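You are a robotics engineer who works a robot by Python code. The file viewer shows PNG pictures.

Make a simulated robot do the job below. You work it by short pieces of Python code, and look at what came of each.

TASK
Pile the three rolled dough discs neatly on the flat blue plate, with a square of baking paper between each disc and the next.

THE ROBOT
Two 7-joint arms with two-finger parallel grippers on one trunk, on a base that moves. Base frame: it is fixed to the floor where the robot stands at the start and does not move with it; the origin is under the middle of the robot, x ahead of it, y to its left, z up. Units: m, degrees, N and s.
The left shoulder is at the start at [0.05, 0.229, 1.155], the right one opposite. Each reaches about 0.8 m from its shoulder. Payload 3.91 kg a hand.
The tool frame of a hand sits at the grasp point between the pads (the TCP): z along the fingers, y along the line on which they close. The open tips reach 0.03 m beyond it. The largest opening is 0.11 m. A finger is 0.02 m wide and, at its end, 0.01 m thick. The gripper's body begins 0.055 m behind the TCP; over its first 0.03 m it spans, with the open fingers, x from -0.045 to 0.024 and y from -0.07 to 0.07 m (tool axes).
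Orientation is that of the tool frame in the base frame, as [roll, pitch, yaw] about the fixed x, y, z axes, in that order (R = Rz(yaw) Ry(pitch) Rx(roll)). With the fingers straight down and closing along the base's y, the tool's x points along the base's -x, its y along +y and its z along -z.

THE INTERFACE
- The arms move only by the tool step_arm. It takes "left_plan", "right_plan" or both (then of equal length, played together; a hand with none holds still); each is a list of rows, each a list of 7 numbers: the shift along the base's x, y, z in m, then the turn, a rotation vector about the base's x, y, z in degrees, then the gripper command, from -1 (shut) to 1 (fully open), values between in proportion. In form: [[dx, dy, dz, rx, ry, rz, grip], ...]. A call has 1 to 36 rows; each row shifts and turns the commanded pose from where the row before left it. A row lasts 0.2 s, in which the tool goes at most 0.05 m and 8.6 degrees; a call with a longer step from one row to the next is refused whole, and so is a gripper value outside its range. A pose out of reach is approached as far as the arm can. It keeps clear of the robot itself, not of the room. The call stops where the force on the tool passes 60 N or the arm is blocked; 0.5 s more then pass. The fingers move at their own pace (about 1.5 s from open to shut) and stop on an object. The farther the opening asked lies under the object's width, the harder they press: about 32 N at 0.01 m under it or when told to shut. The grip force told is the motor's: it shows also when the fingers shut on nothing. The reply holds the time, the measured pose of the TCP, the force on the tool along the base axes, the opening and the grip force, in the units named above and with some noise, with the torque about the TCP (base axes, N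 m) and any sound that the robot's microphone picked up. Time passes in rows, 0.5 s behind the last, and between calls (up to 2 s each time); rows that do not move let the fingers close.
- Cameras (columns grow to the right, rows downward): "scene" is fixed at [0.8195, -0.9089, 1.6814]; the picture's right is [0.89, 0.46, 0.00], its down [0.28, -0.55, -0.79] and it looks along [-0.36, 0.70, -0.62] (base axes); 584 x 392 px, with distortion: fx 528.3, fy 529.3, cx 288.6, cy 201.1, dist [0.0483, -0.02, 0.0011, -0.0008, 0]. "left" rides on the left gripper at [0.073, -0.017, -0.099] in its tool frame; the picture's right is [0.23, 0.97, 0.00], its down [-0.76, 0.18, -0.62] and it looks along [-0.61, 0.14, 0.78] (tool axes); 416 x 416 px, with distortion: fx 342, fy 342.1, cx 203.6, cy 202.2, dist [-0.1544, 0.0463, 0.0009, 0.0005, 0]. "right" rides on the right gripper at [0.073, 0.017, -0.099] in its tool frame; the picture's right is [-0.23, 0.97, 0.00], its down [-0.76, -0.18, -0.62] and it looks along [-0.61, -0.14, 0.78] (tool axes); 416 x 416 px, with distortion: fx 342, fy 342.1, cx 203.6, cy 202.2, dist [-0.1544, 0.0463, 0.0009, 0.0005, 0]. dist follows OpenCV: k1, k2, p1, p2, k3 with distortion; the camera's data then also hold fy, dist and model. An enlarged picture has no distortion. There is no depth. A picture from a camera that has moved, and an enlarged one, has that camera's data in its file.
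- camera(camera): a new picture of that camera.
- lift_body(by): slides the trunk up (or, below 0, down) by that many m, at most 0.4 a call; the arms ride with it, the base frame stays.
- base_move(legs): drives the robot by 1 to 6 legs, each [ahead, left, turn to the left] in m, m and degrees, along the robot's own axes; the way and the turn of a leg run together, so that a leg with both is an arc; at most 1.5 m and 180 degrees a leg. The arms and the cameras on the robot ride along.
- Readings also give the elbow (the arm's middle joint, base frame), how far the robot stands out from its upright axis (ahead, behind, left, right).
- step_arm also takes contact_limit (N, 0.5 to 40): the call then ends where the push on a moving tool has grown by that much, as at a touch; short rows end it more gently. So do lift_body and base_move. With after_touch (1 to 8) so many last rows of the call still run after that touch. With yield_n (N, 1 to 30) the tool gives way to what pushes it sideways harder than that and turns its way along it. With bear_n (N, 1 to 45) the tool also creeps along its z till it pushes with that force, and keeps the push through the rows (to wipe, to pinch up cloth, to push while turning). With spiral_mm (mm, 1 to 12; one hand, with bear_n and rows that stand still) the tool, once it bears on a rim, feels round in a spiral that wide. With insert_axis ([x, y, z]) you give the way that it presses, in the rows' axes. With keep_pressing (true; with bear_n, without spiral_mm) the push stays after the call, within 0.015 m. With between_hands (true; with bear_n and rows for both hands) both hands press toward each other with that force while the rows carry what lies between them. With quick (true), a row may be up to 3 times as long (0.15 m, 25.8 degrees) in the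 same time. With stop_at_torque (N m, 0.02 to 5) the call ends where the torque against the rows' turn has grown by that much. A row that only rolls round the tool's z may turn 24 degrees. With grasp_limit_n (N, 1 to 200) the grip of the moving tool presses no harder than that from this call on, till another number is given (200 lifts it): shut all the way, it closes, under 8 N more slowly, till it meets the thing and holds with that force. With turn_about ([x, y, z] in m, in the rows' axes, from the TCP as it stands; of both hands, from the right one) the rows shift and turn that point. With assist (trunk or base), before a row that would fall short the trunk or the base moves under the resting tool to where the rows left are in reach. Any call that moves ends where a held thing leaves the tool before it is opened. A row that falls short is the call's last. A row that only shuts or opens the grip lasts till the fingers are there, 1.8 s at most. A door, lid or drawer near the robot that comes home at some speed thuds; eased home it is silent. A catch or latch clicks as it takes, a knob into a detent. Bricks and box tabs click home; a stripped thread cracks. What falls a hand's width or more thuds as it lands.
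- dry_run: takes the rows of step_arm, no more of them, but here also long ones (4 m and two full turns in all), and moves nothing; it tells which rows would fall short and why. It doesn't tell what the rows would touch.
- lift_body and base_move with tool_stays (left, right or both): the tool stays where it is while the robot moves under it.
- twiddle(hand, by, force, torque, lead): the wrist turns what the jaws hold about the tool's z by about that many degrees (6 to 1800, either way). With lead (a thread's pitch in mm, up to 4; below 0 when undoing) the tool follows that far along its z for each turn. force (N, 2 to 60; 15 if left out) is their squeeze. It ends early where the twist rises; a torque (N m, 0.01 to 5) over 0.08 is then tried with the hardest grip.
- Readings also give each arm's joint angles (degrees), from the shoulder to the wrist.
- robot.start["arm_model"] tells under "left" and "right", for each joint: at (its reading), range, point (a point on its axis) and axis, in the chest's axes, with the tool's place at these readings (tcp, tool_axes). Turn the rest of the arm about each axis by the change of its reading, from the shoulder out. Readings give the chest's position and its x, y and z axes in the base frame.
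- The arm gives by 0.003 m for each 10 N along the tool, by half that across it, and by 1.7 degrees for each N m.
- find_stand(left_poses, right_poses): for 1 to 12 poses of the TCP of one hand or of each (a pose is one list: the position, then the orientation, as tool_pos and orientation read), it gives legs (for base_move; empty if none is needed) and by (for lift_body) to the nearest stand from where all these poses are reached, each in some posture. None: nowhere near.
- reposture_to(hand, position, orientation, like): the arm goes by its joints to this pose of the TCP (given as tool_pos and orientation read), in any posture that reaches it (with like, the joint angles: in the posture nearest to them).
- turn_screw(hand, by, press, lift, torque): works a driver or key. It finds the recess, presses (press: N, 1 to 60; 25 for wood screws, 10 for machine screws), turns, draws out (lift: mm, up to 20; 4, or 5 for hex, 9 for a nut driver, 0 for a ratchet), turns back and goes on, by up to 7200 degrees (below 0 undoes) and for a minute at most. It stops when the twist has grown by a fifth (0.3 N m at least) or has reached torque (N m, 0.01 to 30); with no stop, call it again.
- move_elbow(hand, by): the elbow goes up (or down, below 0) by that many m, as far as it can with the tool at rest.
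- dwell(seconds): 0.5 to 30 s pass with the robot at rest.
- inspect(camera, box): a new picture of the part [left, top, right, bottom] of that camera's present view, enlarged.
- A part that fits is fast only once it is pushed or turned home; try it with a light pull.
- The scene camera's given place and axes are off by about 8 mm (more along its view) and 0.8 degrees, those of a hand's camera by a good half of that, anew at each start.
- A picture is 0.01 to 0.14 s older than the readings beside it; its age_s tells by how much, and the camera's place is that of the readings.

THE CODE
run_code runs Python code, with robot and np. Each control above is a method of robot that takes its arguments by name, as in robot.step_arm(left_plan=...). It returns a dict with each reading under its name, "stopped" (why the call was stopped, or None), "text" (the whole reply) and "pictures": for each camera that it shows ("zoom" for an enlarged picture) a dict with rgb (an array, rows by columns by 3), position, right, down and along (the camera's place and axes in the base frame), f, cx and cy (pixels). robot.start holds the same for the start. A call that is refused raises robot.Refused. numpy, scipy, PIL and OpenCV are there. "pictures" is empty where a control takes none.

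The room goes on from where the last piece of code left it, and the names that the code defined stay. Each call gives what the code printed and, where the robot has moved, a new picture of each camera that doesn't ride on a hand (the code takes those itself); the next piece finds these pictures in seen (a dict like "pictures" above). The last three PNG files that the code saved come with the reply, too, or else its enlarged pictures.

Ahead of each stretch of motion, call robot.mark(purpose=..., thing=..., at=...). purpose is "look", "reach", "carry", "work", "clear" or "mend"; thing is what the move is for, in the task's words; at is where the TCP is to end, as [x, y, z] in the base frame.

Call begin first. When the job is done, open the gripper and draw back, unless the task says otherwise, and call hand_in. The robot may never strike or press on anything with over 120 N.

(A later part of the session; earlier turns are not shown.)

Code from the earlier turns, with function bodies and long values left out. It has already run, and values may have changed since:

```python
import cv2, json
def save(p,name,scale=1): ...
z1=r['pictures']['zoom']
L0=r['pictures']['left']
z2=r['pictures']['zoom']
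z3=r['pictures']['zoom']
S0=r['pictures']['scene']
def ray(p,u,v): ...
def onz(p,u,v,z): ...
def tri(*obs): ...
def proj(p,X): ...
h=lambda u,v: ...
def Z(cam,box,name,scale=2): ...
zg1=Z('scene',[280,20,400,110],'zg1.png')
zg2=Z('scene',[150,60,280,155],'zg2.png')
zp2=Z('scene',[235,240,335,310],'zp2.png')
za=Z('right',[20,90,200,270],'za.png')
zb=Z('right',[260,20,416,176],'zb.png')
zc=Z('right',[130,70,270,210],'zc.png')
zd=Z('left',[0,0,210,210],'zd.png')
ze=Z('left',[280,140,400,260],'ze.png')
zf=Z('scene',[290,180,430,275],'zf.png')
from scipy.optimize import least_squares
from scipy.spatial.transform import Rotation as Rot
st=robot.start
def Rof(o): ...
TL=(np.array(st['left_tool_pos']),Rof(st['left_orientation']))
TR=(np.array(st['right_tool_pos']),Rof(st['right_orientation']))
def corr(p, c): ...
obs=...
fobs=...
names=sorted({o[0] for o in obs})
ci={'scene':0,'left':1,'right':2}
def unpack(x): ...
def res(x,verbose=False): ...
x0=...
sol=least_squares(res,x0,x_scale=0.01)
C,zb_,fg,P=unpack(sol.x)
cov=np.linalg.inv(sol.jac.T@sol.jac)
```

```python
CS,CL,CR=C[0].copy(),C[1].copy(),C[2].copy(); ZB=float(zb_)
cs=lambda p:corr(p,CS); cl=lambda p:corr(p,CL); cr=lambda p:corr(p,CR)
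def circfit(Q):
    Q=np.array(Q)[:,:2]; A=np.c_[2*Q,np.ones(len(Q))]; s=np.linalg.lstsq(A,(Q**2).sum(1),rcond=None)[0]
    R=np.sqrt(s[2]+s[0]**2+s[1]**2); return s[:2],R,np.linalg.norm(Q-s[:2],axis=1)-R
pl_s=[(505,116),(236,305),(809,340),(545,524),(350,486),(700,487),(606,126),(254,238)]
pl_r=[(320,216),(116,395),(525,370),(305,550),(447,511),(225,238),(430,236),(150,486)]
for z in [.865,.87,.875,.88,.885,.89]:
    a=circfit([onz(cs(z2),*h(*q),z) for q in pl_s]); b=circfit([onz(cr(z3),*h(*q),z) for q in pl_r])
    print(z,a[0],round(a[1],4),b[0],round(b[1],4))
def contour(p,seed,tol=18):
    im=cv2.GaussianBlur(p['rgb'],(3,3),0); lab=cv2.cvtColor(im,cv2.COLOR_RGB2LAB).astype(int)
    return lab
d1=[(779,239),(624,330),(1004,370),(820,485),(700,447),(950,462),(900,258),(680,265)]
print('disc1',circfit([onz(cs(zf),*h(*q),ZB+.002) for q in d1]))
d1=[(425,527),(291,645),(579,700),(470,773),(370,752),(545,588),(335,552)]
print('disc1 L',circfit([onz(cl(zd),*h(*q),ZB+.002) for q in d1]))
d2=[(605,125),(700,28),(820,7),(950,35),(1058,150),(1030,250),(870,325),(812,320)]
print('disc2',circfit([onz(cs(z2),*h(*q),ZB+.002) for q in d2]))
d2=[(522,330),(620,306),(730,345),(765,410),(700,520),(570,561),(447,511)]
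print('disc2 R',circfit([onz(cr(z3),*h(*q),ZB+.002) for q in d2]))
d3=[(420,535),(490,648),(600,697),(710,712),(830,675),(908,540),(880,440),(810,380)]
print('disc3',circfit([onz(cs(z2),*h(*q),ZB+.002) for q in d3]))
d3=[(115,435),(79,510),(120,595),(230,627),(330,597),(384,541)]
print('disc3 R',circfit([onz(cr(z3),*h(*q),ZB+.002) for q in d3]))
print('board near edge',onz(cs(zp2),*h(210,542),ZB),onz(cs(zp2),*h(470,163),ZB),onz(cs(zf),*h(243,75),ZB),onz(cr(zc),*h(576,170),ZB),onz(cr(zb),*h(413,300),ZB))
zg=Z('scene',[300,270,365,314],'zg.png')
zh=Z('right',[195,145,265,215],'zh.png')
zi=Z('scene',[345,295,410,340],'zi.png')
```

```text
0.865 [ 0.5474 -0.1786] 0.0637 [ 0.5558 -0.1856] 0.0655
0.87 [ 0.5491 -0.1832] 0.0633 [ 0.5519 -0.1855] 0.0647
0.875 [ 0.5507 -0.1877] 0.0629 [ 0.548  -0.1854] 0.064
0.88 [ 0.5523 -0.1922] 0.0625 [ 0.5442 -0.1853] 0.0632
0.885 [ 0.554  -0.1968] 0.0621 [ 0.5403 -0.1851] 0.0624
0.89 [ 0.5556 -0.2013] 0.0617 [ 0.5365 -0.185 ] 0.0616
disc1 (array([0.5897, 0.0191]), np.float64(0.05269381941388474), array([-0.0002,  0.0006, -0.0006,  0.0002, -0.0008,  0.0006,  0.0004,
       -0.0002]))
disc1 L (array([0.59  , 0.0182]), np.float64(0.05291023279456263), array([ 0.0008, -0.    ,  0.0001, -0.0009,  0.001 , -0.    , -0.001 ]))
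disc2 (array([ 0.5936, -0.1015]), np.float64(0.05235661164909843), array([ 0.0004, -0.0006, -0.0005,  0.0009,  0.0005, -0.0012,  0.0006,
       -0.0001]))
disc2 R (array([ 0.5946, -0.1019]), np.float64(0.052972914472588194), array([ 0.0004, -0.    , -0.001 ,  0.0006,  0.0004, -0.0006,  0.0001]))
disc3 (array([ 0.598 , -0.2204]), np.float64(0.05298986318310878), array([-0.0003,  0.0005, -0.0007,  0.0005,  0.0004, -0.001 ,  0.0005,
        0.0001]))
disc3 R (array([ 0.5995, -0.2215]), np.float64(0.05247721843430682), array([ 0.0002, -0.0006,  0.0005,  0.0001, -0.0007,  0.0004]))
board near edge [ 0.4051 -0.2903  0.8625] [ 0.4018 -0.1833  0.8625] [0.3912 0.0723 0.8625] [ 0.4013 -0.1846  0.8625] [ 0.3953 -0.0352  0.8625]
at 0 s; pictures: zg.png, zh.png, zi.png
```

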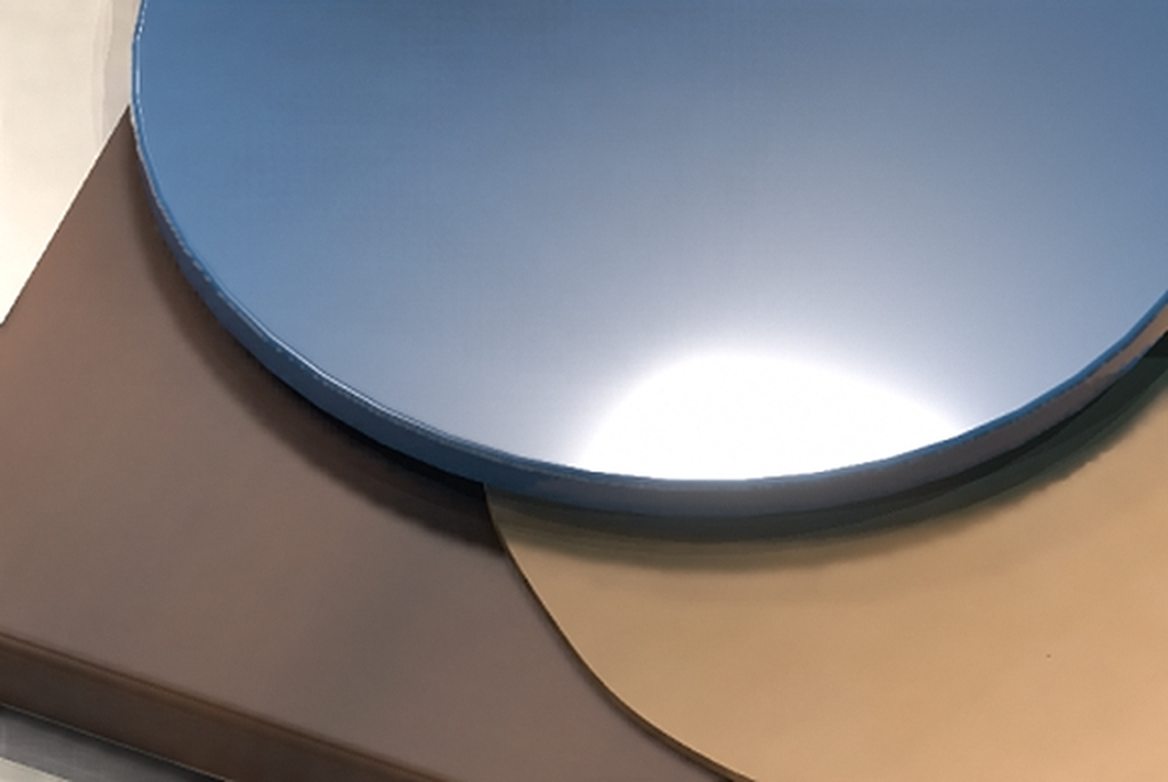

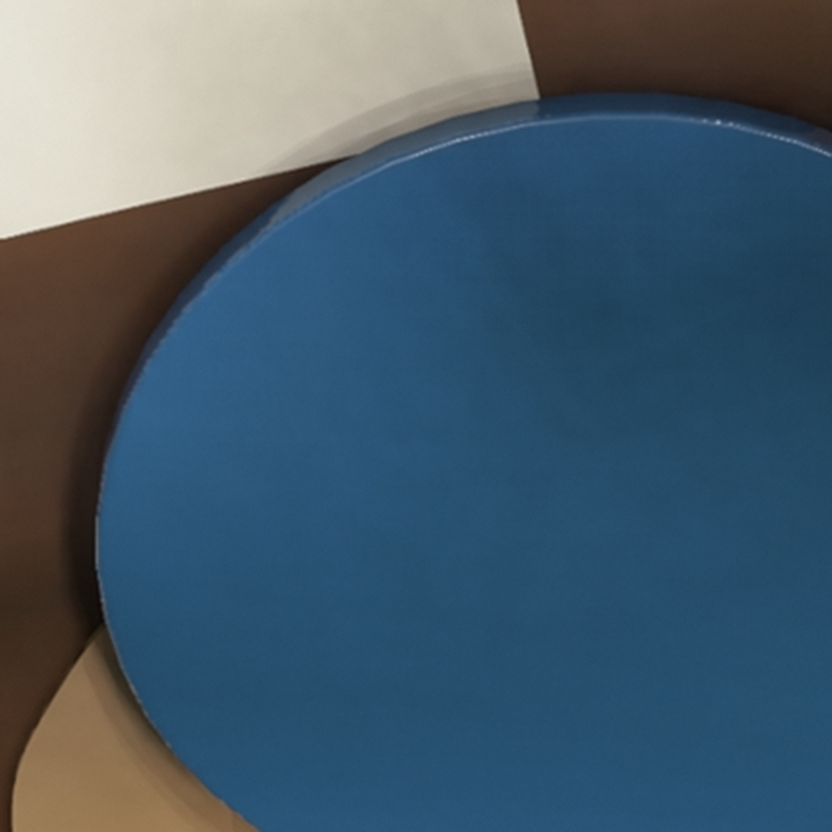

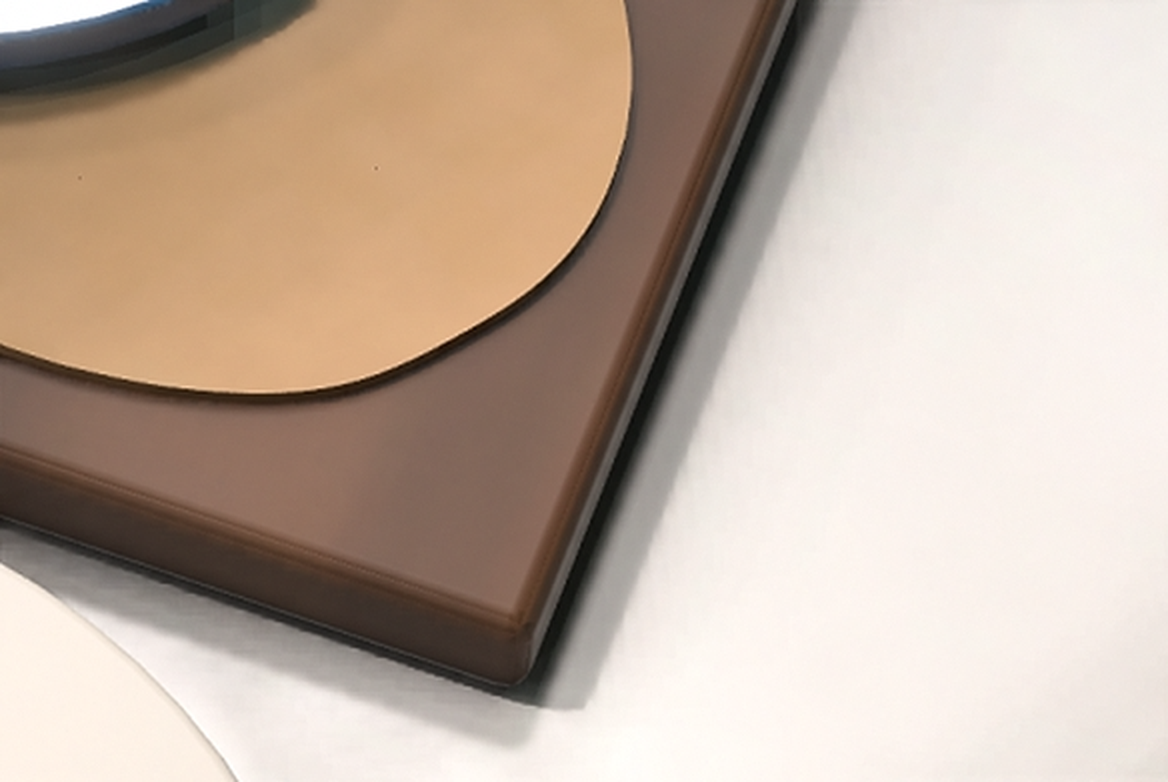

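```python
print('board thickness'); 
top=onz(cs(zi),*h(300,548),ZB); 
for z in [.845,.8475,.85]: print(z,top,onz(cs(zi),*h(300,616),z))
for z in [.8475]:
    print('table edge',onz(cs(zp2),*h(435,155),z),onz(cs(zp2),*h(183,531),z),onz(cs(zp2),*h(540,0),z))
    print('table edge R',onz(cr(zb),*h(0,305),z-.004),onz(cr(zb),*h(0,262),z-.02))
PL0=np.array([.550,-.1855]); D1=np.array([.590,.0187]); D2=np.array([.594,-.1017]); D3=np.array([.5987,-.221])
def Rdown(yaw): return Rot.from_euler('z',yaw,degrees=True).as_matrix()@np.diag([-1.,1,-1])
def Rside(yaw,tilt,up):
    z=np.array([np.cos(np.radians(tilt)),0,-np.sin(np.radians(tilt))]); y=up*np.array([np.sin(np.radians(tilt)),0,np.cos(np.radians(tilt))])
    return Rot.from_euler('z',yaw,degrees=True).as_matrix()@np.stack([np.cross(y,z),y,z],1)
def eul(R): return list(Rot.from_matrix(R).as_euler('xyz',degrees=True))
def pose(p,R): return [float(v) for v in list(p)+eul(R)]
S=dict(st)
def cur(hand): return np.array(S[hand+'_tool_pos']),Rof(S[hand+'_orientation'])
def longrows(hand,wps,g=0):
    p,R=cur(hand); rows=[]
    for q,Q in wps:
        rows.append([float(v) for v in list(np.array(q)-p)+list(Rot.from_matrix(Q@R.T).as_rotvec(degrees=True))]+[g]); p,R=np.array(q),Q
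    return rows
def dry(hand,wps):
    r=robot.dry_run(**{hand+'_plan':longrows(hand,wps)}); return r['text']
zt=ZB+.034
print('L plate',dry('left',[([.5,-.135,1.0],Rdown(-45)),([.5,-.135,zt],Rdown(-45)),([.417,-.057,zt],Rdown(-45))]))
print('R plate',dry('right',[([.6,-.236,1.0],Rdown(135)),([.6,-.236,zt],Rdown(135)),([.52,-.16,zt],Rdown(135))]))
print('R plate b',dry('right',[([.6,-.236,1.0],Rdown(-45)),([.6,-.236,zt],Rdown(-45)),([.52,-.16,zt],Rdown(-45))]))
print('R discs',dry('right',[([.6,-.221,zt],Rdown(0)),([.594,-.1,zt],Rdown(0)),([.56,.019,zt],Rdown(0)),([.59,.019,zt],Rdown(0))]))
print('L disc',dry('left',[([.59,.019,zt],Rdown(0)),([.47,-.108,zt],Rdown(0))]))
for up in (1,-1):
    print('L paper',up,dry('left',[([.33,.015,.95],Rside(0,15,up)),([.365,.017,.87],Rside(0,15,up)),([.40,-.108,.89],Rside(0,15,up))]))
    print('R paper',up,dry('right',[([.33,-.24,.95],Rside(0,15,up)),([.375,-.238,.87],Rside(0,15,up)),([.40,-.108,.89],Rside(0,15,up))]))
```

```text
board thickness
0.845 [ 0.6372 -0.2825  0.8625] [ 0.6367 -0.2776  0.845 ]
0.8475 [ 0.6372 -0.2825  0.8625] [ 0.6372 -0.2795  0.8475]
0.85 [ 0.6372 -0.2825  0.8625] [ 0.6378 -0.2814  0.85  ]
table edge [ 0.3869 -0.1708  0.8475] [ 0.3917 -0.2786  0.8475] [ 0.3849 -0.1218  0.8475]
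table edge R [ 0.3789 -0.1375  0.8435] [ 0.3729 -0.1347  0.8275]
L plate every row is in reach
R plate right hand would fall short: row 1, 2, 3 (row 1: joint 6, 7 at its end (1 is at the shoulder); short by 0.216 m and 80.0 degrees; another posture of the arm reaches the last pose; with assist the robot looks for a place from which the rows are in reach)
R plate b every row is in reach
R discs every row is in reach
L disc every row is in reach
L paper 1 left hand would fall short: row 1, 2 (row 1: the arm would meet the robot's body; short by 0.027 m and 13.0 degrees; another posture of the arm reaches the last pose; with assist the robot looks for a place from which the rows are in reach)
R paper 1 right hand would fall short: row 1, 2, 3 (row 1: joint 4 at its end (1 is at the shoulder); short by 0.169 m and 76.0 degrees; another posture of the arm reaches the last pose; with assist the robot looks for a place from which the rows are in reach)
L paper -1 left hand would fall short: row 1, 2 (row 1: joint 4 at its end (1 is at the shoulder); short by 0.107 m and 51.0 degrees; another posture of the arm reaches the last pose; with assist the robot looks for a place from which the rows are in reach)
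R paper -1 right hand would fall short: row 1, 2, 3 (row 1: joint 4 at its end (1 is at the shoulder); short by 0.162 m and 73.0 degrees; another posture of the arm reaches the last pose; with assist the robot looks for a place from which the rows are in reach)
at 0 s; pictures: scene
```

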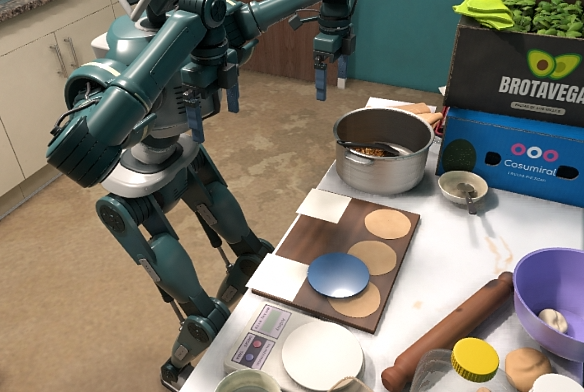

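```python
def dry2(wl,wr,g=0):
    return robot.dry_run(left_plan=longrows('left',wl,g),right_plan=longrows('right',wr,g))['text']
PL1=np.array([.468,-.108])
for a in (95,105,115,125):
    u=np.array([np.cos(np.radians(a)),np.sin(np.radians(a))]); d=.0685
    RL=Rdown(a-180); RR=Rdown(a)
    W=lambda s,R:[([*(PL0+s*u*(d+.015)),.98],R),([*(PL0+s*u*(d+.01)),zt],R),([*(PL0+s*u*(d-.004)),zt],R),([*(PL0+s*u*d),zt+.03],R),([*(PL1+s*u*d),zt+.03],R),([*(PL1+s*u*d),zt],R)]
    print(a,dry2(W(1,RL),W(-1,RR)))
AM=st['arm_model']
def fk(hand,q,chest=None):
    m=AM[hand]; R=np.eye(3); t=np.zeros(3); pts=[]
    for i in range(7):
        ax=np.array(m['axis'][i]); ax=ax/np.linalg.norm(ax); p=np.array(m['point'][i]); pts.append(R@p+t)
        Ri=Rot.from_rotvec(ax*np.radians(q[i]-m['at'][i])).as_matrix(); t=t+R@(p-Ri@p); R=R@Ri
    ch=np.array(S['chest position'] if chest is None else chest)
    return R@np.array(m['tcp'])+t+ch, R@np.array(m['tool_axes']).T, np.array(pts)+ch
def ik(hand,p,R,q0,chest=None,w=2e-5):
    rg=np.array(AM[hand]['range'],float); q0=np.clip(q0,rg[:,0]+2.1,rg[:,1]-2.1)
    def f(q):
        a,B,_=fk(hand,q,chest); return np.r_[a-p,.2*Rot.from_matrix(B@R.T).as_rotvec(),w*(q-q0)]
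    s=least_squares(f,q0,bounds=(rg[:,0]+2,rg[:,1]-2)); return s.x,np.linalg.norm(s.fun[:6])
for a in (95,105,115,125):
    u=np.array([np.cos(np.radians(a)),np.sin(np.radians(a))])
    print(a,ik('left',[*(PL0+u*.0685),zt],Rdown(a-180),st['left_joint angles']),ik('right',[*(PL0-u*.0685),zt],Rdown(a),st['right_joint angles']))
```

```text
95 left hand would fall short: row 3 (row 3: joint 2 at its end (1 is at the shoulder); short by 0.005 m and 0.0 degrees; another posture of the arm reaches the last pose; with assist the robot looks for a place from which the rows are in reach)
right hand would fall short: row 1, 2, 3, 4, 5, 6 (row 1: joint 6, 7 at its end (1 is at the shoulder); short by 0.165 m and 45.0 degrees; another posture of the arm reaches the last pose; with assist the robot looks for a place from which the rows are in reach)
105 right hand would fall short: row 1, 2, 3, 4, 5, 6 (row 1: joint 6, 7 at its end (1 is at the shoulder); short by 0.184 m and 53.0 degrees; another posture of the arm reaches the last pose; with assist the robot looks for a place from which the rows are in reach)
115 right hand would fall short: row 1, 2, 3, 4, 5, 6 (row 1: joint 6, 7 at its end (1 is at the shoulder); short by 0.2 m and 63.0 degrees; another posture of the arm reaches the last pose; with assist the robot looks for a place from which the rows are in reach)
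125 right hand would fall short: row 1, 2, 3, 4, 5, 6 (row 1: joint 6, 7 at its end (1 is at the shoulder); short by 0.215 m and 72.0 degrees; another posture of the arm reaches the last pose; with assist the robot looks for a place from which the rows are in reach)
95 (array([ 82.2706, -21.    , -90.5567,  27.6801,  84.6052, -83.7781,
       -36.0164]), np.float64(0.004415388615729816)) (array([ 113.3335,   32.4084, -145.    ,  105.6843, -119.6716,   42.0543,
       -170.    ]), np.float64(0.12494222953868826))
105 (array([  85.4622,  -20.9906, -101.1966,   30.1796,   96.1528,  -81.5153,
        -23.8582]), np.float64(8.678169020561045e-05)) (array([ 111.4003,   32.8338, -145.    ,  105.2111, -129.5849,   39.2098,
       -170.    ]), np.float64(0.1423061828345806))
115 (array([  86.2396,  -19.3198, -101.9756,   35.7512,   96.6598,  -80.8486,
        -10.078 ]), np.float64(5.570141789462219e-05)) (array([ 108.6551,   34.4353, -145.    ,  102.9761, -142.0709,   32.7561,
       -170.    ]), np.float64(0.15810128630188247))
125 (array([  86.5857,  -18.8086, -102.1201,   39.0713,   96.5469,  -80.5467,
          2.693 ]), np.float64(4.584807138788494e-05)) (array([ 103.532 ,   38.101 , -145.    ,   89.8959, -162.    ,    5.5756,
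       -170.    ]), np.float64(0.16689832864337595))
at 0 s; pictures: scene
```

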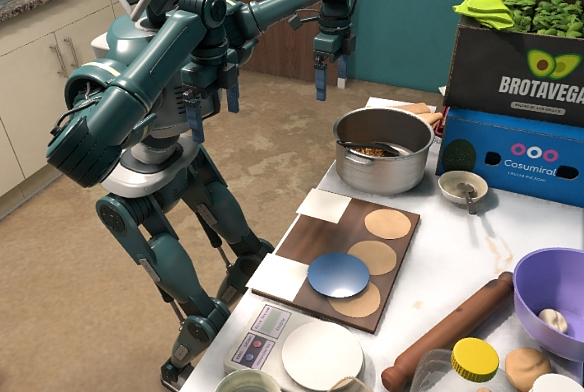

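```python
for a in (105,112,120,130):
    u=np.array([np.cos(np.radians(a)),np.sin(np.radians(a))])
    RL=Rdown(a-180); RR=Rdown(a-90)
    W=lambda s,R,d:[([*(PL0+s*u*(d+.015)),.98],R),([*(PL0+s*u*(d+.01)),zt],R),([*(PL0+s*u*(d-.004)),zt],R),([*(PL0+s*u*d),zt+.03],R),([*(PL1+s*u*d),zt+.03],R),([*(PL1+s*u*d),zt],R)]
    print(a,dry2(W(1,RL,.0685),W(-1,RR,.0735)),ik('right',[*(PL0-u*.0735),zt],RR,st['right_joint angles'])[0])
def sidepose(tip,yaw,tilt,up):
    R=Rside(yaw,tilt,up); return (np.array(tip)-.03*R[:,2],R)
for hand,y in (('left',.017),('right',-.238)):
  for up in (1,-1):
    for tilt in (15,30,45,60):
        a=sidepose([.39,y,.95],0,70,up); b=sidepose([.385,y,.862],0,tilt,up); c=sidepose([.43,-.108,.885],0,tilt,up)
        print(hand,up,tilt,dry(hand,[a,b,c])[:170])
print('spoon handle end',tri((cs(S0),*h(674,285)),(cl(L0),*h(337,212))))
print('pot handle',tri((cs(S0),*h(715,322)),(cl(L0),*h(322,280))))
```

```text
105 every row is in reach [  84.2647   36.8786  -93.1336   69.1028  -91.9659   82.2221 -162.5193]
112 every row is in reach [  85.8377   35.0923  -95.961    66.5766  -90.0818   80.8728 -170.    ]
120 right hand would fall short: row 1, 2, 3, 4 (row 1: joint 7 at its end (1 is at the shoulder); short by 0.039 m and 3.0 degrees; another posture of the arm reaches the last pose; with assist the robot looks for a place from which the rows are in reach) [  89.2194   34.6186 -102.0063   70.0855  -90.0175   76.7712 -170.    ]
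130 right hand would fall short: row 1, 2, 3, 4, 5 (row 1: joint 7 at its end (1 is at the shoulder); short by 0.079 m and 8.0 degrees; another posture of the arm reaches the last pose; with assist the robot looks for a place from which the rows are in reach) [  94.097    33.1784 -110.6948   74.3046  -90.0172   70.6339 -170.    ]
left 1 15 every row is in reach
left 1 30 every row is in reach
left 1 45 every row is in reach
left 1 60 every row is in reach
left -1 15 left hand would fall short: row 2, 3 (row 2: joint 3, 7 at its end (1 is at the shoulder); short by 0.11 m and 54.0 degrees; another posture of the arm reaches the last p
left -1 30 left hand would fall short: row 2, 3 (row 2: joint 3, 7 at its end (1 is at the shoulder); short by 0.102 m and 39.0 degrees; another posture of the arm reaches the last 
left -1 45 left hand would fall short: row 2, 3 (row 2: joint 3, 7 at its end (1 is at the shoulder); short by 0.095 m and 25.0 degrees; another posture of the arm reaches the last 
left -1 60 left hand would fall short: row 2, 3 (row 2: the arm would meet the robot's body; short by 0.086 m and 10.0 degrees; another posture of the arm reaches the last pose; wit
right 1 15 right hand would fall short: row 2, 3 (row 2: joint 4 at its end (1 is at the shoulder); short by 0.086 m and 42.0 degrees; another posture of the arm reaches the last po
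right 1 30 right hand would fall short: row 2, 3 (row 2: joint 4 at its end (1 is at the shoulder); short by 0.071 m and 28.0 degrees; another posture of the arm reaches the last po
right 1 45 right hand would fall short: row 2, 3 (row 2: joint 4 at its end (1 is at the shoulder); short by 0.041 m and 11.0 degrees; another posture of the arm reaches the last po
right 1 60 every row is in reach
right -1 15 right hand would fall short: row 1, 2, 3 (row 1: joint 7 at its end (1 is at the shoulder); short by 0.063 m and 25.0 degrees; another posture of the arm reaches the last
right -1 30 right hand would fall short: row 1, 2, 3 (row 1: joint 7 at its end (1 is at the shoulder); short by 0.063 m and 25.0 degrees; another posture of the arm reaches the last
right -1 45 right hand would fall short: row 1, 2, 3 (row 1: joint 7 at its end (1 is at the shoulder); short by 0.063 m and 25.0 degrees; another posture of the arm reaches the last
right -1 60 right hand would fall short: row 1, 2 (row 1: joint 7 at its end (1 is at the shoulder); short by 0.063 m and 25.0 degrees; another posture of the arm reaches the last po
spoon handle end (array([0.4298, 0.0916, 1.0011]), [0.0033, 0.0033])
pot handle (array([0.4822, 0.0911, 0.9638]), [0.0017, 0.0017])
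at 0 s; pictures: scene
```

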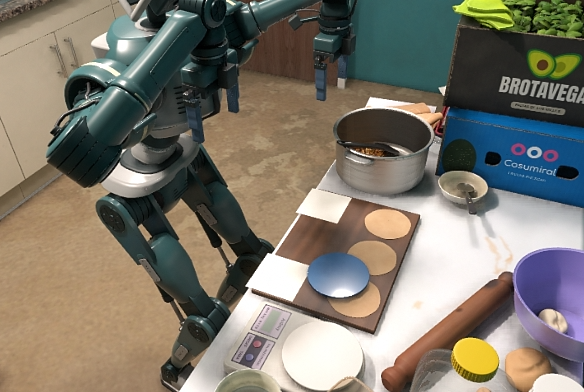

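```python
from scipy.spatial.transform import Slerp
from scipy.interpolate import PchipInterpolator
GR={'left':1.0,'right':1.0}
gcmd=lambda gap: float(np.clip(gap/0.055-1,-1,1))
def upd(r):
    for k,v in r.items():
        if k not in('pictures',): S[k]=v
    return r
def show(r,hands=('left','right')):
    print('t',r.get('time_s'),'stopped:',r.get('stopped'))
    for hd in hands:
        print(hd,'pos',r[hd+'_tool_pos'],'ori',r[hd+'_orientation'],'F',r[hd+'_ft_force'],'M',r[hd+'_moment'],'gap',r[hd+'_finger_gap'],'gf',r[hd+'_finger_force'],'q',r[hd+'_joint angles'])
def ease(n):
    t=np.arange(1,n+1)/n; return 0.5*t+0.5*(1-np.cos(np.pi*t))/2
def bez(P,s):
    P=[np.array(p,float) for p in P]
    while len(P)>1: P=[a*(1-s)+b*s for a,b in zip(P[:-1],P[1:])]
    return P[0]
def poses2rows(hand,poses,grips,start=None):
    p,R=cur(hand) if start is None else start; rows=[]
    for (q,Q),g in zip(poses,grips):
        rows.append([float(v) for v in list(np.array(q)-p)+list(Rot.from_matrix(Q@R.T).as_rotvec(degrees=True))]+[float(g)]); p,R=np.array(q),Q
    return rows
def curve(hand,ctrl,R1,n,start=None,rot_end=1.0,rot_start=0.0):
    p,R=cur(hand) if start is None else start
    rv=Rot.from_matrix(R1@R.T).as_rotvec(); out=[]
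    for s in ease(n):
        sr=np.clip((s-rot_start)/(rot_end-rot_start),0,1)
        out.append((bez([p]+list(ctrl),s),Rot.from_rotvec(rv*sr).as_matrix()@R))
    return out
def chk(rows):
    a=np.array(rows); return round(float(np.linalg.norm(a[:,:3],axis=1).max()),4),round(float(np.linalg.norm(a[:,3:6],axis=1).max()),2)
def cam(name):
    p=robot.camera(camera=name)['pictures'][name]; return p
A_=108; U=np.array([np.cos(np.radians(A_)),np.sin(np.radians(A_))]); RLp=Rdown(A_-180); RRp=Rdown(A_-90)
dL,dR=.0703,.0735
pL=np.r_[PL0+U*(dL+.008),ZB+.03+.05]; pR=np.r_[PL0-U*(dR+.008),ZB+.03+.05]
n=16
rl=poses2rows('left',curve('left',[[.50,-.08,1.13],pL],RLp,n),[gcmd(.04)]*n)
rr=poses2rows('right',curve('right',[[.55,-.27,1.12],pR],RRp,n),[gcmd(.0)]*n)
print(chk(rl),chk(rr)); d=robot.dry_run(left_plan=rl,right_plan=rr)['text']; print(d)
if d.startswith('every row'):
    robot.mark(purpose='reach',thing='flat blue plate',at=[float(v) for v in pL])
    r=upd(robot.step_arm(left_plan=rl,right_plan=rr)); show(r); print(pL,pR); print(r['text'])
    L1=cam('left'); R1=cam('right'); save(L1,'l1.png',2); save(R1,'r1.png',2); T1={hd:cur(hd) for hd in ('left','right')}
```

```text
(0.0267, 5.76) (0.0325, 1.44)
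every row is in reach
t 3.7 stopped: None
left pos [0.527, -0.1108, 0.9433] ori [-179.8, -0.1, 107.8] F [0.2, -0.1, 0.9] M [0.0, -0.01, 0.0] gap 0.0398 gf 0.1 q [90.3, -15.5, -96.2, 40.6, 95.1, -86.3, -16.2]
right pos [0.5737, -0.2645, 0.9435] ori [-179.9, -0.2, -162.0] F [0.5, -0.9, -1.0] M [-0.02, -0.03, -0.01] gap 0.0003 gf 24.7 q [93.1, 37.3, -99.1, 68.9, -85.1, 84.4, -166.9]
[ 0.5258 -0.111   0.9425] [ 0.5752 -0.263   0.9425]
time_s: 3.7
left_tool_pos: [0.527, -0.1108, 0.9433]
left_orientation: [-179.8, -0.1, 107.8]
left_ft_force: [0.2, -0.1, 0.9]
left_moment: [0.0, -0.01, 0.0]
left_finger_gap: 0.0398
left_finger_force: 0.1
left_joint angles: [90.3, -15.5, -96.2, 40.6, 95.1, -86.3, -16.2]
left_elbow: [0.3447, 0.1289, 1.1525]
right_tool_pos: [0.5737, -0.2645, 0.9435]
right_orientation: [-179.9, -0.2, -162.0]
right_ft_force: [0.5, -0.9, -1.0]
right_moment: [-0.02, -0.03, -0.01]
right_finger_gap: 0.0003
right_finger_force: 24.7
right_joint angles: [93.1, 37.3, -99.1, 68.9, -85.1, 84.4, -166.9]
right_elbow: [0.3071, -0.4015, 1.1577]
left joints allow a turn about the tool's z of: [150.0, -190.0]
right joints allow a turn about the tool's z of: [340.0, 0.0]
trunk travel left (down, up): [-0.375, 0.128]
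robot x, y, heading: [-0.0015, 0.0001, 0.2]
stands out: [0.622, 0.295, 0.295, 0.467]
chest position: [-0.0003, -0.0013, 1.1516]
chest axes: [[1.0, 0.0, 0.0], [0.0, 1.0, -0.0001], [0.0, 0.0001, 1.0]]
at 4 s; pictures: scene, l1.png, r1.png
```

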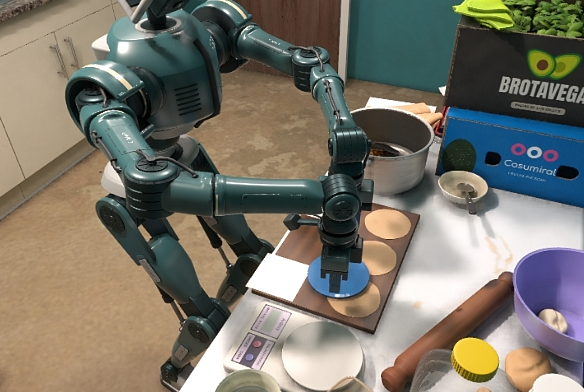

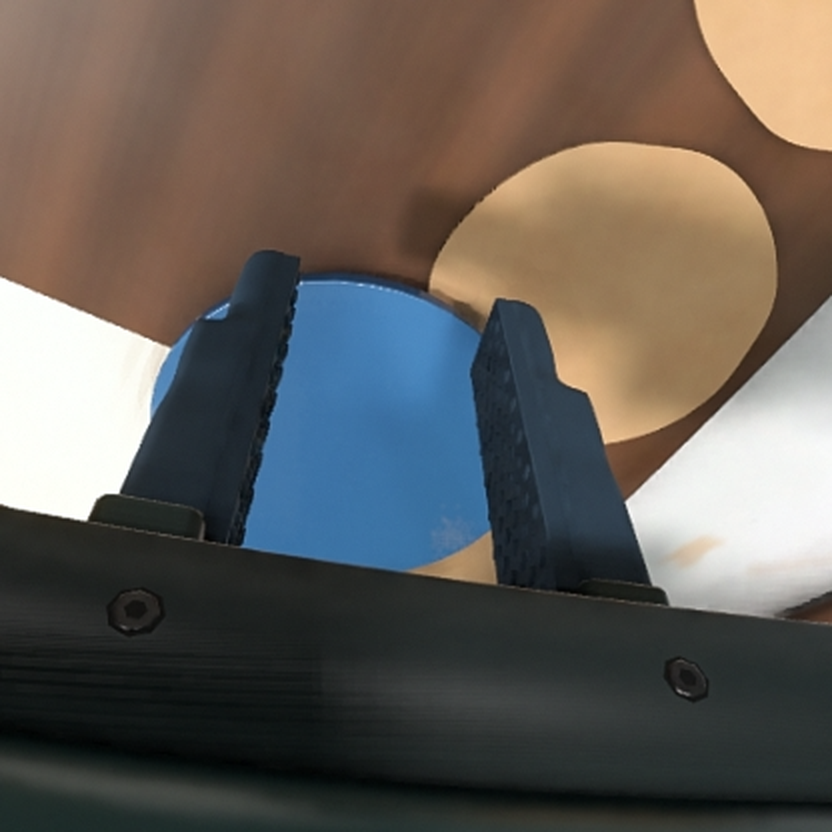

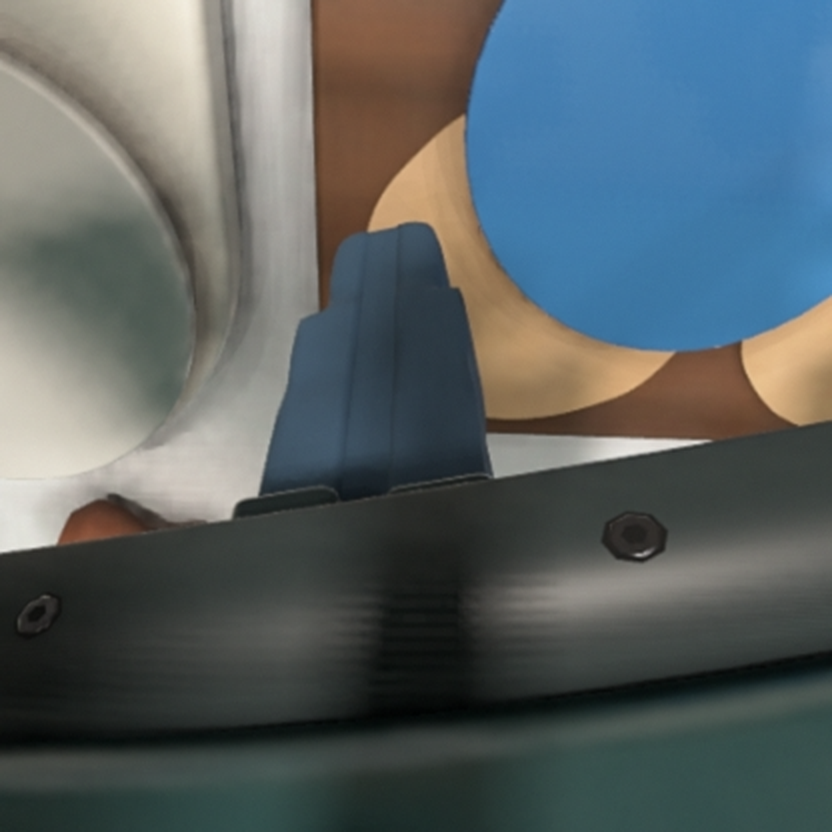

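```python
plL=[(330,281),(400,291),(470,325),(200,319),(152,400),(420,568),(488,532),(165,355)]
plR=[(500,0),(468,100),(468,190),(500,270),(560,325),(680,351),(780,328),(828,297)]
d2L=[(430,280),(470,212),(540,160),(620,141),(710,155),(777,260),(740,365),(620,441)]
d3R=[(464,115),(410,160),(368,230),(490,417),(560,414),(630,390),(673,353)]
for z in [.869,.871,.873,.875,.877]:
    a=circfit([onz(cl(L1),*h(*q),z) for q in plL]); b=circfit([onz(cr(R1),*h(*q),z) for q in plR])
    print(z,a[0],round(a[1],4),b[0],round(b[1],4))
for z in [.8605,.8625,.8645,.8665]:
    a=circfit([onz(cl(L1),*h(*q),z) for q in d2L]); b=circfit([onz(cr(R1),*h(*q),z) for q in d3R])
    print(z,a[0],round(a[1],4),b[0],round(b[1],4), 'far edge',onz(cl(L1),*h(828,295),z)[:2],onz(cl(L1),*h(628,498),z)[:2],onz(cr(R1),*h(490,433),z)[:2],onz(cr(R1),*h(705,439),z)[:2],'right edge',onz(cr(R1),*h(314,20),z)[:2],'paper',onz(cl(L1),*h(0,276),z)[:2])
zj=Z('left',[90,110,270,230],'zj.png')
zk=Z('scene',[295,235,395,325],'zk.png')
```

```text
0.869 [ 0.5513 -0.1874] 0.0659 [ 0.5516 -0.1849] 0.0654
0.871 [ 0.5506 -0.1857] 0.0651 [ 0.5511 -0.1859] 0.0646
0.873 [ 0.5499 -0.184 ] 0.0643 [ 0.5506 -0.1868] 0.0639
0.875 [ 0.5492 -0.1823] 0.0636 [ 0.5501 -0.1878] 0.0631
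0.877 [ 0.5485 -0.1806] 0.0628 [ 0.5496 -0.1888] 0.0623
0.8605 [ 0.5959 -0.1015] 0.054 [ 0.6007 -0.2203] 0.0535 far edge [ 0.653  -0.0573] [ 0.6583 -0.1582] [ 0.6615 -0.226 ] [ 0.6579 -0.1474] right edge [ 0.5349 -0.2882] paper [ 0.4295 -0.1843]
0.8625 [ 0.5947 -0.1008] 0.0534 [ 0.5996 -0.2208] 0.0529 far edge [ 0.6512 -0.0571] [ 0.6564 -0.1569] [ 0.6598 -0.2265] [ 0.6562 -0.1488] right edge [ 0.5346 -0.288 ] paper [ 0.4302 -0.1827]
0.8645 [ 0.5935 -0.1001] 0.0528 [ 0.5986 -0.2213] 0.0523 far edge [ 0.6494 -0.0569] [ 0.6546 -0.1556] [ 0.6581 -0.2269] [ 0.6545 -0.1501] right edge [ 0.5343 -0.2877] paper [ 0.4309 -0.1811]
0.8665 [ 0.5923 -0.0995] 0.0522 [ 0.5976 -0.2219] 0.0517 far edge [ 0.6476 -0.0568] [ 0.6527 -0.1543] [ 0.6564 -0.2274] [ 0.6528 -0.1515] right edge [ 0.534  -0.2875] paper [ 0.4316 -0.1795]
at 4 s; pictures: zj.png, zk.png
```

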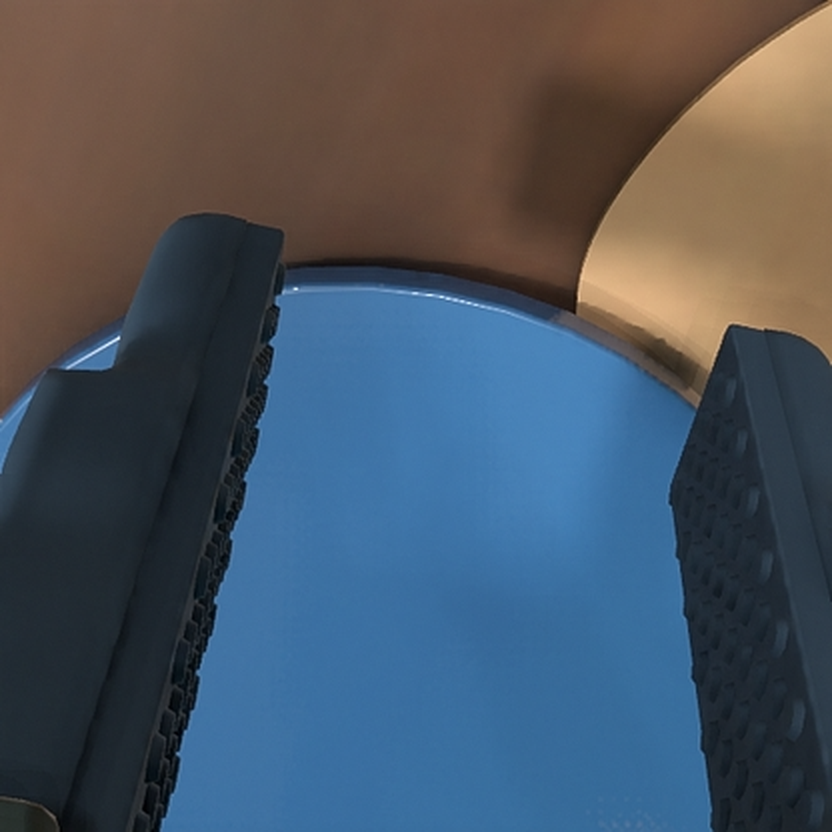

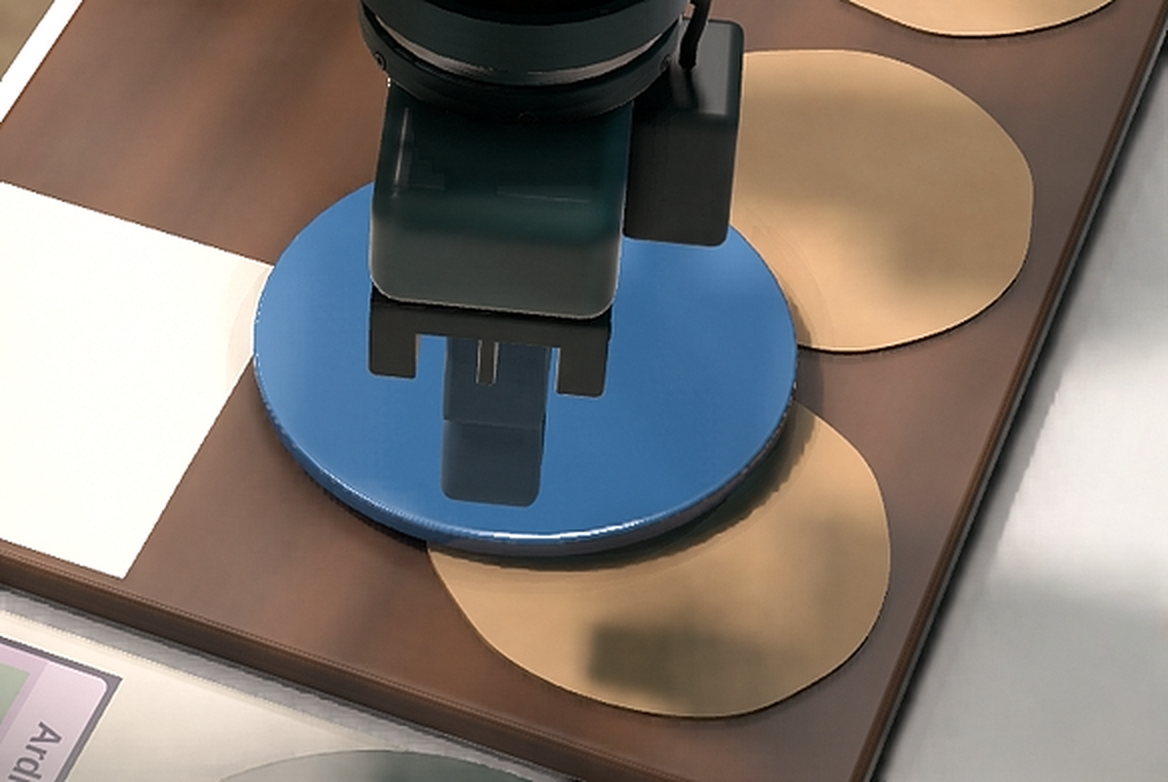

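```python
PL0=np.array([.5505,-.1858]); dL,dR=.0713,.0745
zt=.8662+.03
pL=np.r_[PL0+U*(dL+.004),zt]; pR=np.r_[PL0-U*(dR+.004),zt]
n=8
rl=poses2rows('left',curve('left',[pL+[0,0,.02],pL],RLp,n),[gcmd(.04)]*n)
rr=poses2rows('right',curve('right',[pR+[0,0,.02],pR],RRp,n),[gcmd(.0)]*n)
robot.mark(purpose='reach',thing='flat blue plate',at=[float(v) for v in pL])
r=upd(robot.step_arm(left_plan=rl,right_plan=rr,contact_limit=4)); show(r); print(pL,pR)
L2=cam('left'); R2=cam('right'); save(L2,'l2.png',2); save(R2,'r2.png',2)
zk=Z('scene',[295,235,395,325],'zk.png')
```

```text
t 6.1 stopped: None
left pos [0.5254, -0.1148, 0.8952] ori [179.7, -0.2, 108.4] F [-0.5, 0.6, 0.1] M [0.04, -0.04, -0.03] gap 0.0398 gf 0.1 q [85.1, -17.2, -97.8, 38.0, 91.8, -82.5, -16.1]
right pos [0.5772, -0.2585, 0.8951] ori [-179.9, -0.2, -162.0] F [-0.2, 0.4, -0.9] M [0.02, -0.03, 0.01] gap 0.0003 gf 25.6 q [88.2, 35.6, -100.0, 66.8, -87.0, 79.5, -166.9]
[ 0.5272 -0.1142  0.8962] [ 0.5748 -0.2605  0.8962]
at 6 s; pictures: scene, l2.png, r2.png, zk.png
```

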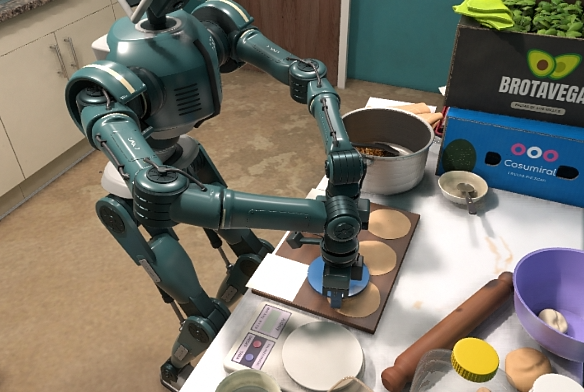

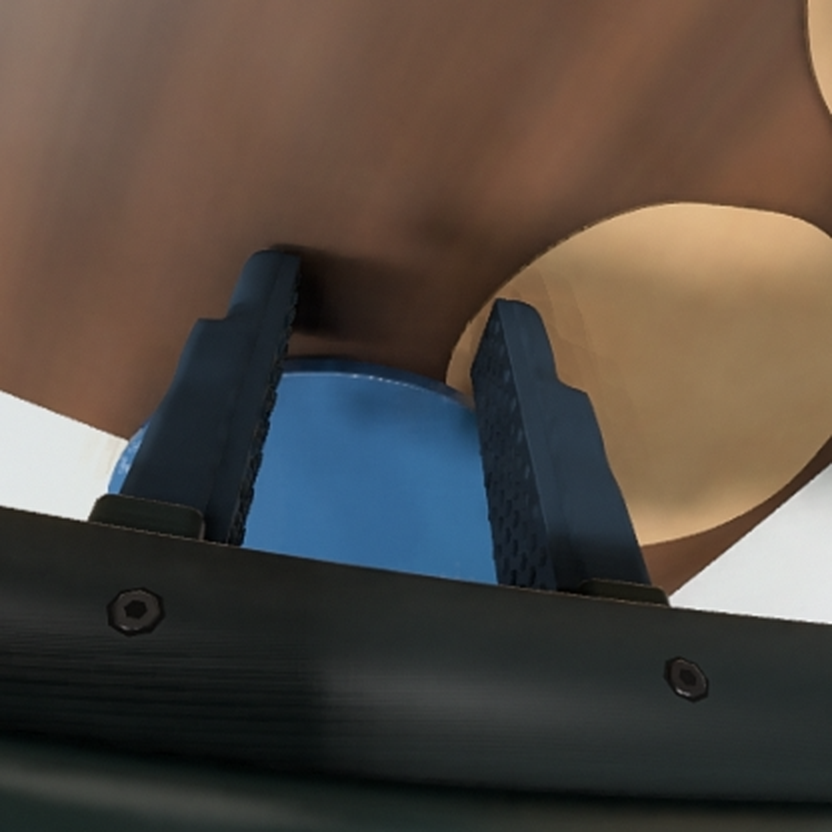

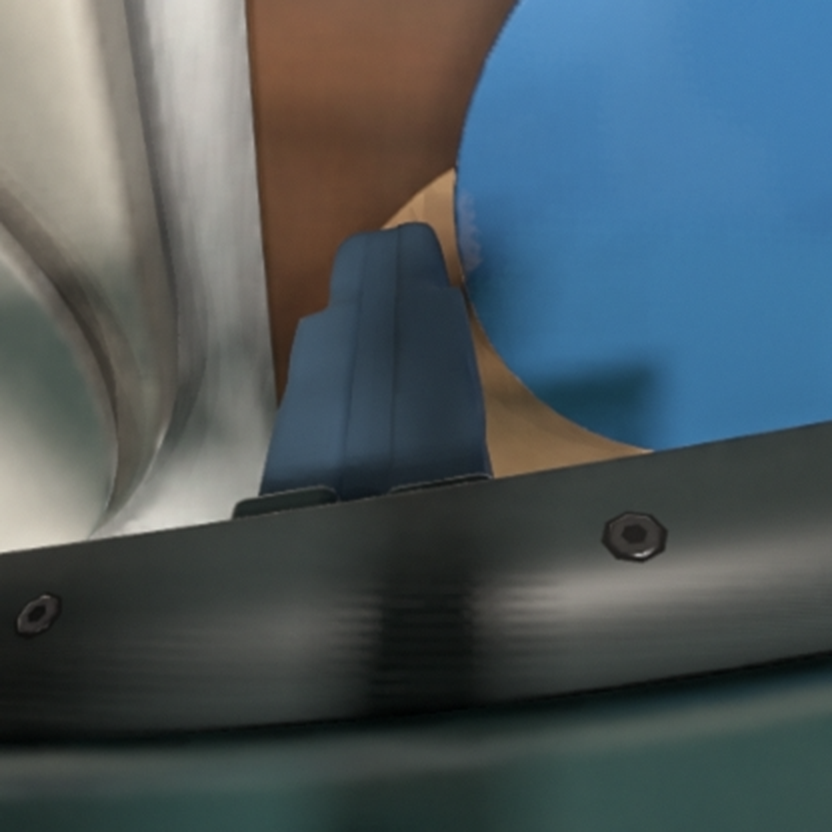

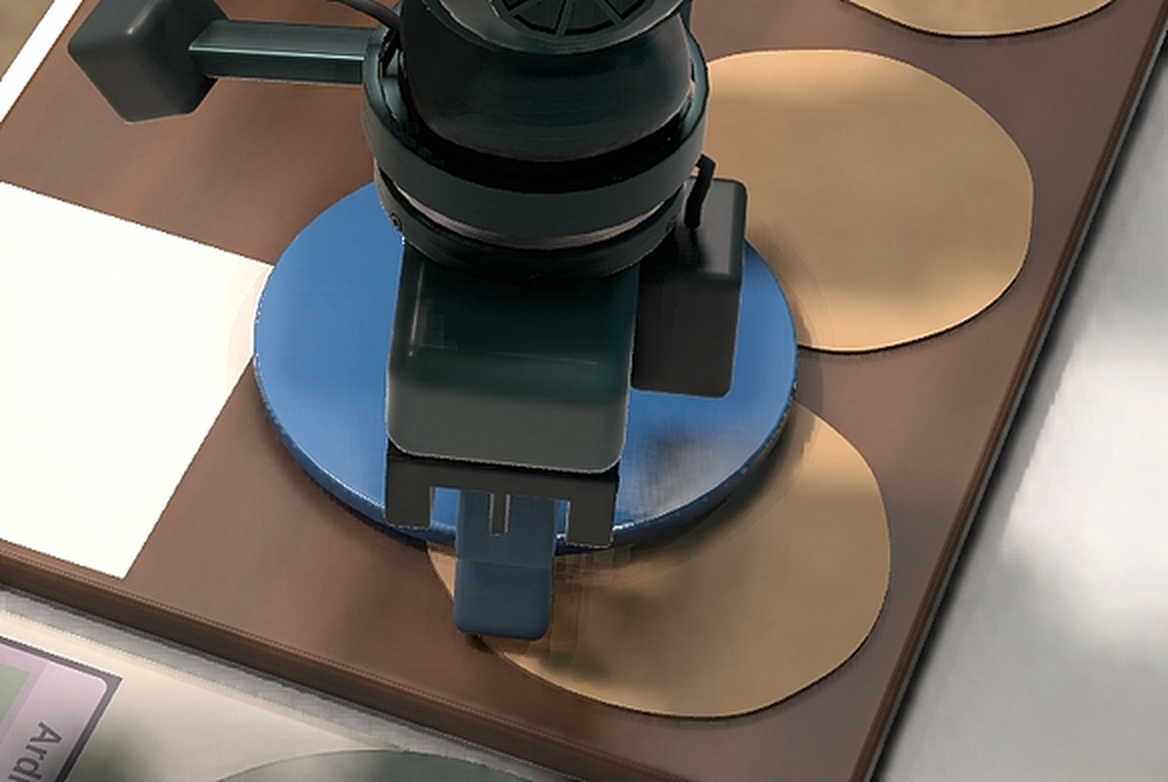

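```python
gl,gr=gcmd(.04),gcmd(0)
dz=[0,0,0,0,.002,.004,.006,.005,.003,0,0]
rl=[[0,0,z,0,0,0,gl] for z in dz]; rr=[[0,0,z,0,0,0,gr] for z in dz]
robot.mark(purpose='carry',thing='flat blue plate',at=[float(v) for v in np.r_[PL1+U*dL,ZB+.032]])
r=upd(robot.step_arm(left_plan=rl,right_plan=rr,bear_n=10,between_hands=True)); show(r); print(r['text'])
L2=cam('left'); R2=cam('right'); save(L2,'l2.png',2); save(R2,'r2.png',2)
zk=Z('scene',[295,235,395,325],'zk.png')
```

```text
t 8.7 stopped: None
left pos [0.5278, -0.1208, 0.9136] ori [179.7, -1.1, 108.5] F [-3.8, 9.9, -0.9] M [0.31, 0.12, -0.04] gap 0.0401 gf 0.6 q [86.5, -20.5, -96.3, 32.3, 91.9, -85.5, -18.6]
right pos [0.5737, -0.2531, 0.9145] ori [-178.9, -0.1, -162.3] F [3.4, -10.0, -1.1] M [-0.27, -0.08, 0.0] gap 0.0003 gf 25.1 q [90.2, 35.9, -99.5, 69.0, -87.3, 81.7, -164.7]
time_s: 8.7
left_tool_pos: [0.5278, -0.1208, 0.9136]
left_orientation: [179.7, -1.1, 108.5]
left_ft_force: [-3.8, 9.9, -0.9]
left_mean force: [-3.71, 9.59, -1.51]
left_moment: [0.31, 0.12, -0.04]
left_finger_gap: 0.0401
left_finger_force: 0.6
left_joint angles: [86.5, -20.5, -96.3, 32.3, 91.9, -85.5, -18.6]
left_elbow: [0.3354, 0.1038, 1.1297]
right_tool_pos: [0.5737, -0.2531, 0.9145]
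right_orientation: [-178.9, -0.1, -162.3]
right_ft_force: [3.4, -10.0, -1.1]
right_mean force: [3.66, -9.46, -1.14]
right_moment: [-0.27, -0.08, 0.0]
right_finger_gap: 0.0003
right_finger_force: 25.1
right_joint angles: [90.2, 35.9, -99.5, 69.0, -87.3, 81.7, -164.7]
right_elbow: [0.3131, -0.3928, 1.1487]
left joints allow a turn about the tool's z of: [150.0, -190.0]
right joints allow a turn about the tool's z of: [340.0, 0.0]
trunk travel left (down, up): [-0.375, 0.128]
robot x, y, heading: [-0.0015, 0.0001, 0.2]
stands out: [0.621, 0.295, 0.295, 0.461]
chest position: [-0.0001, -0.0015, 1.1515]
chest axes: [[1.0, 0.0, -0.0002], [0.0, 1.0, 0.0001], [0.0002, -0.0001, 1.0]]
at 9 s; pictures: scene, l2.png, r2.png, zk.png
```

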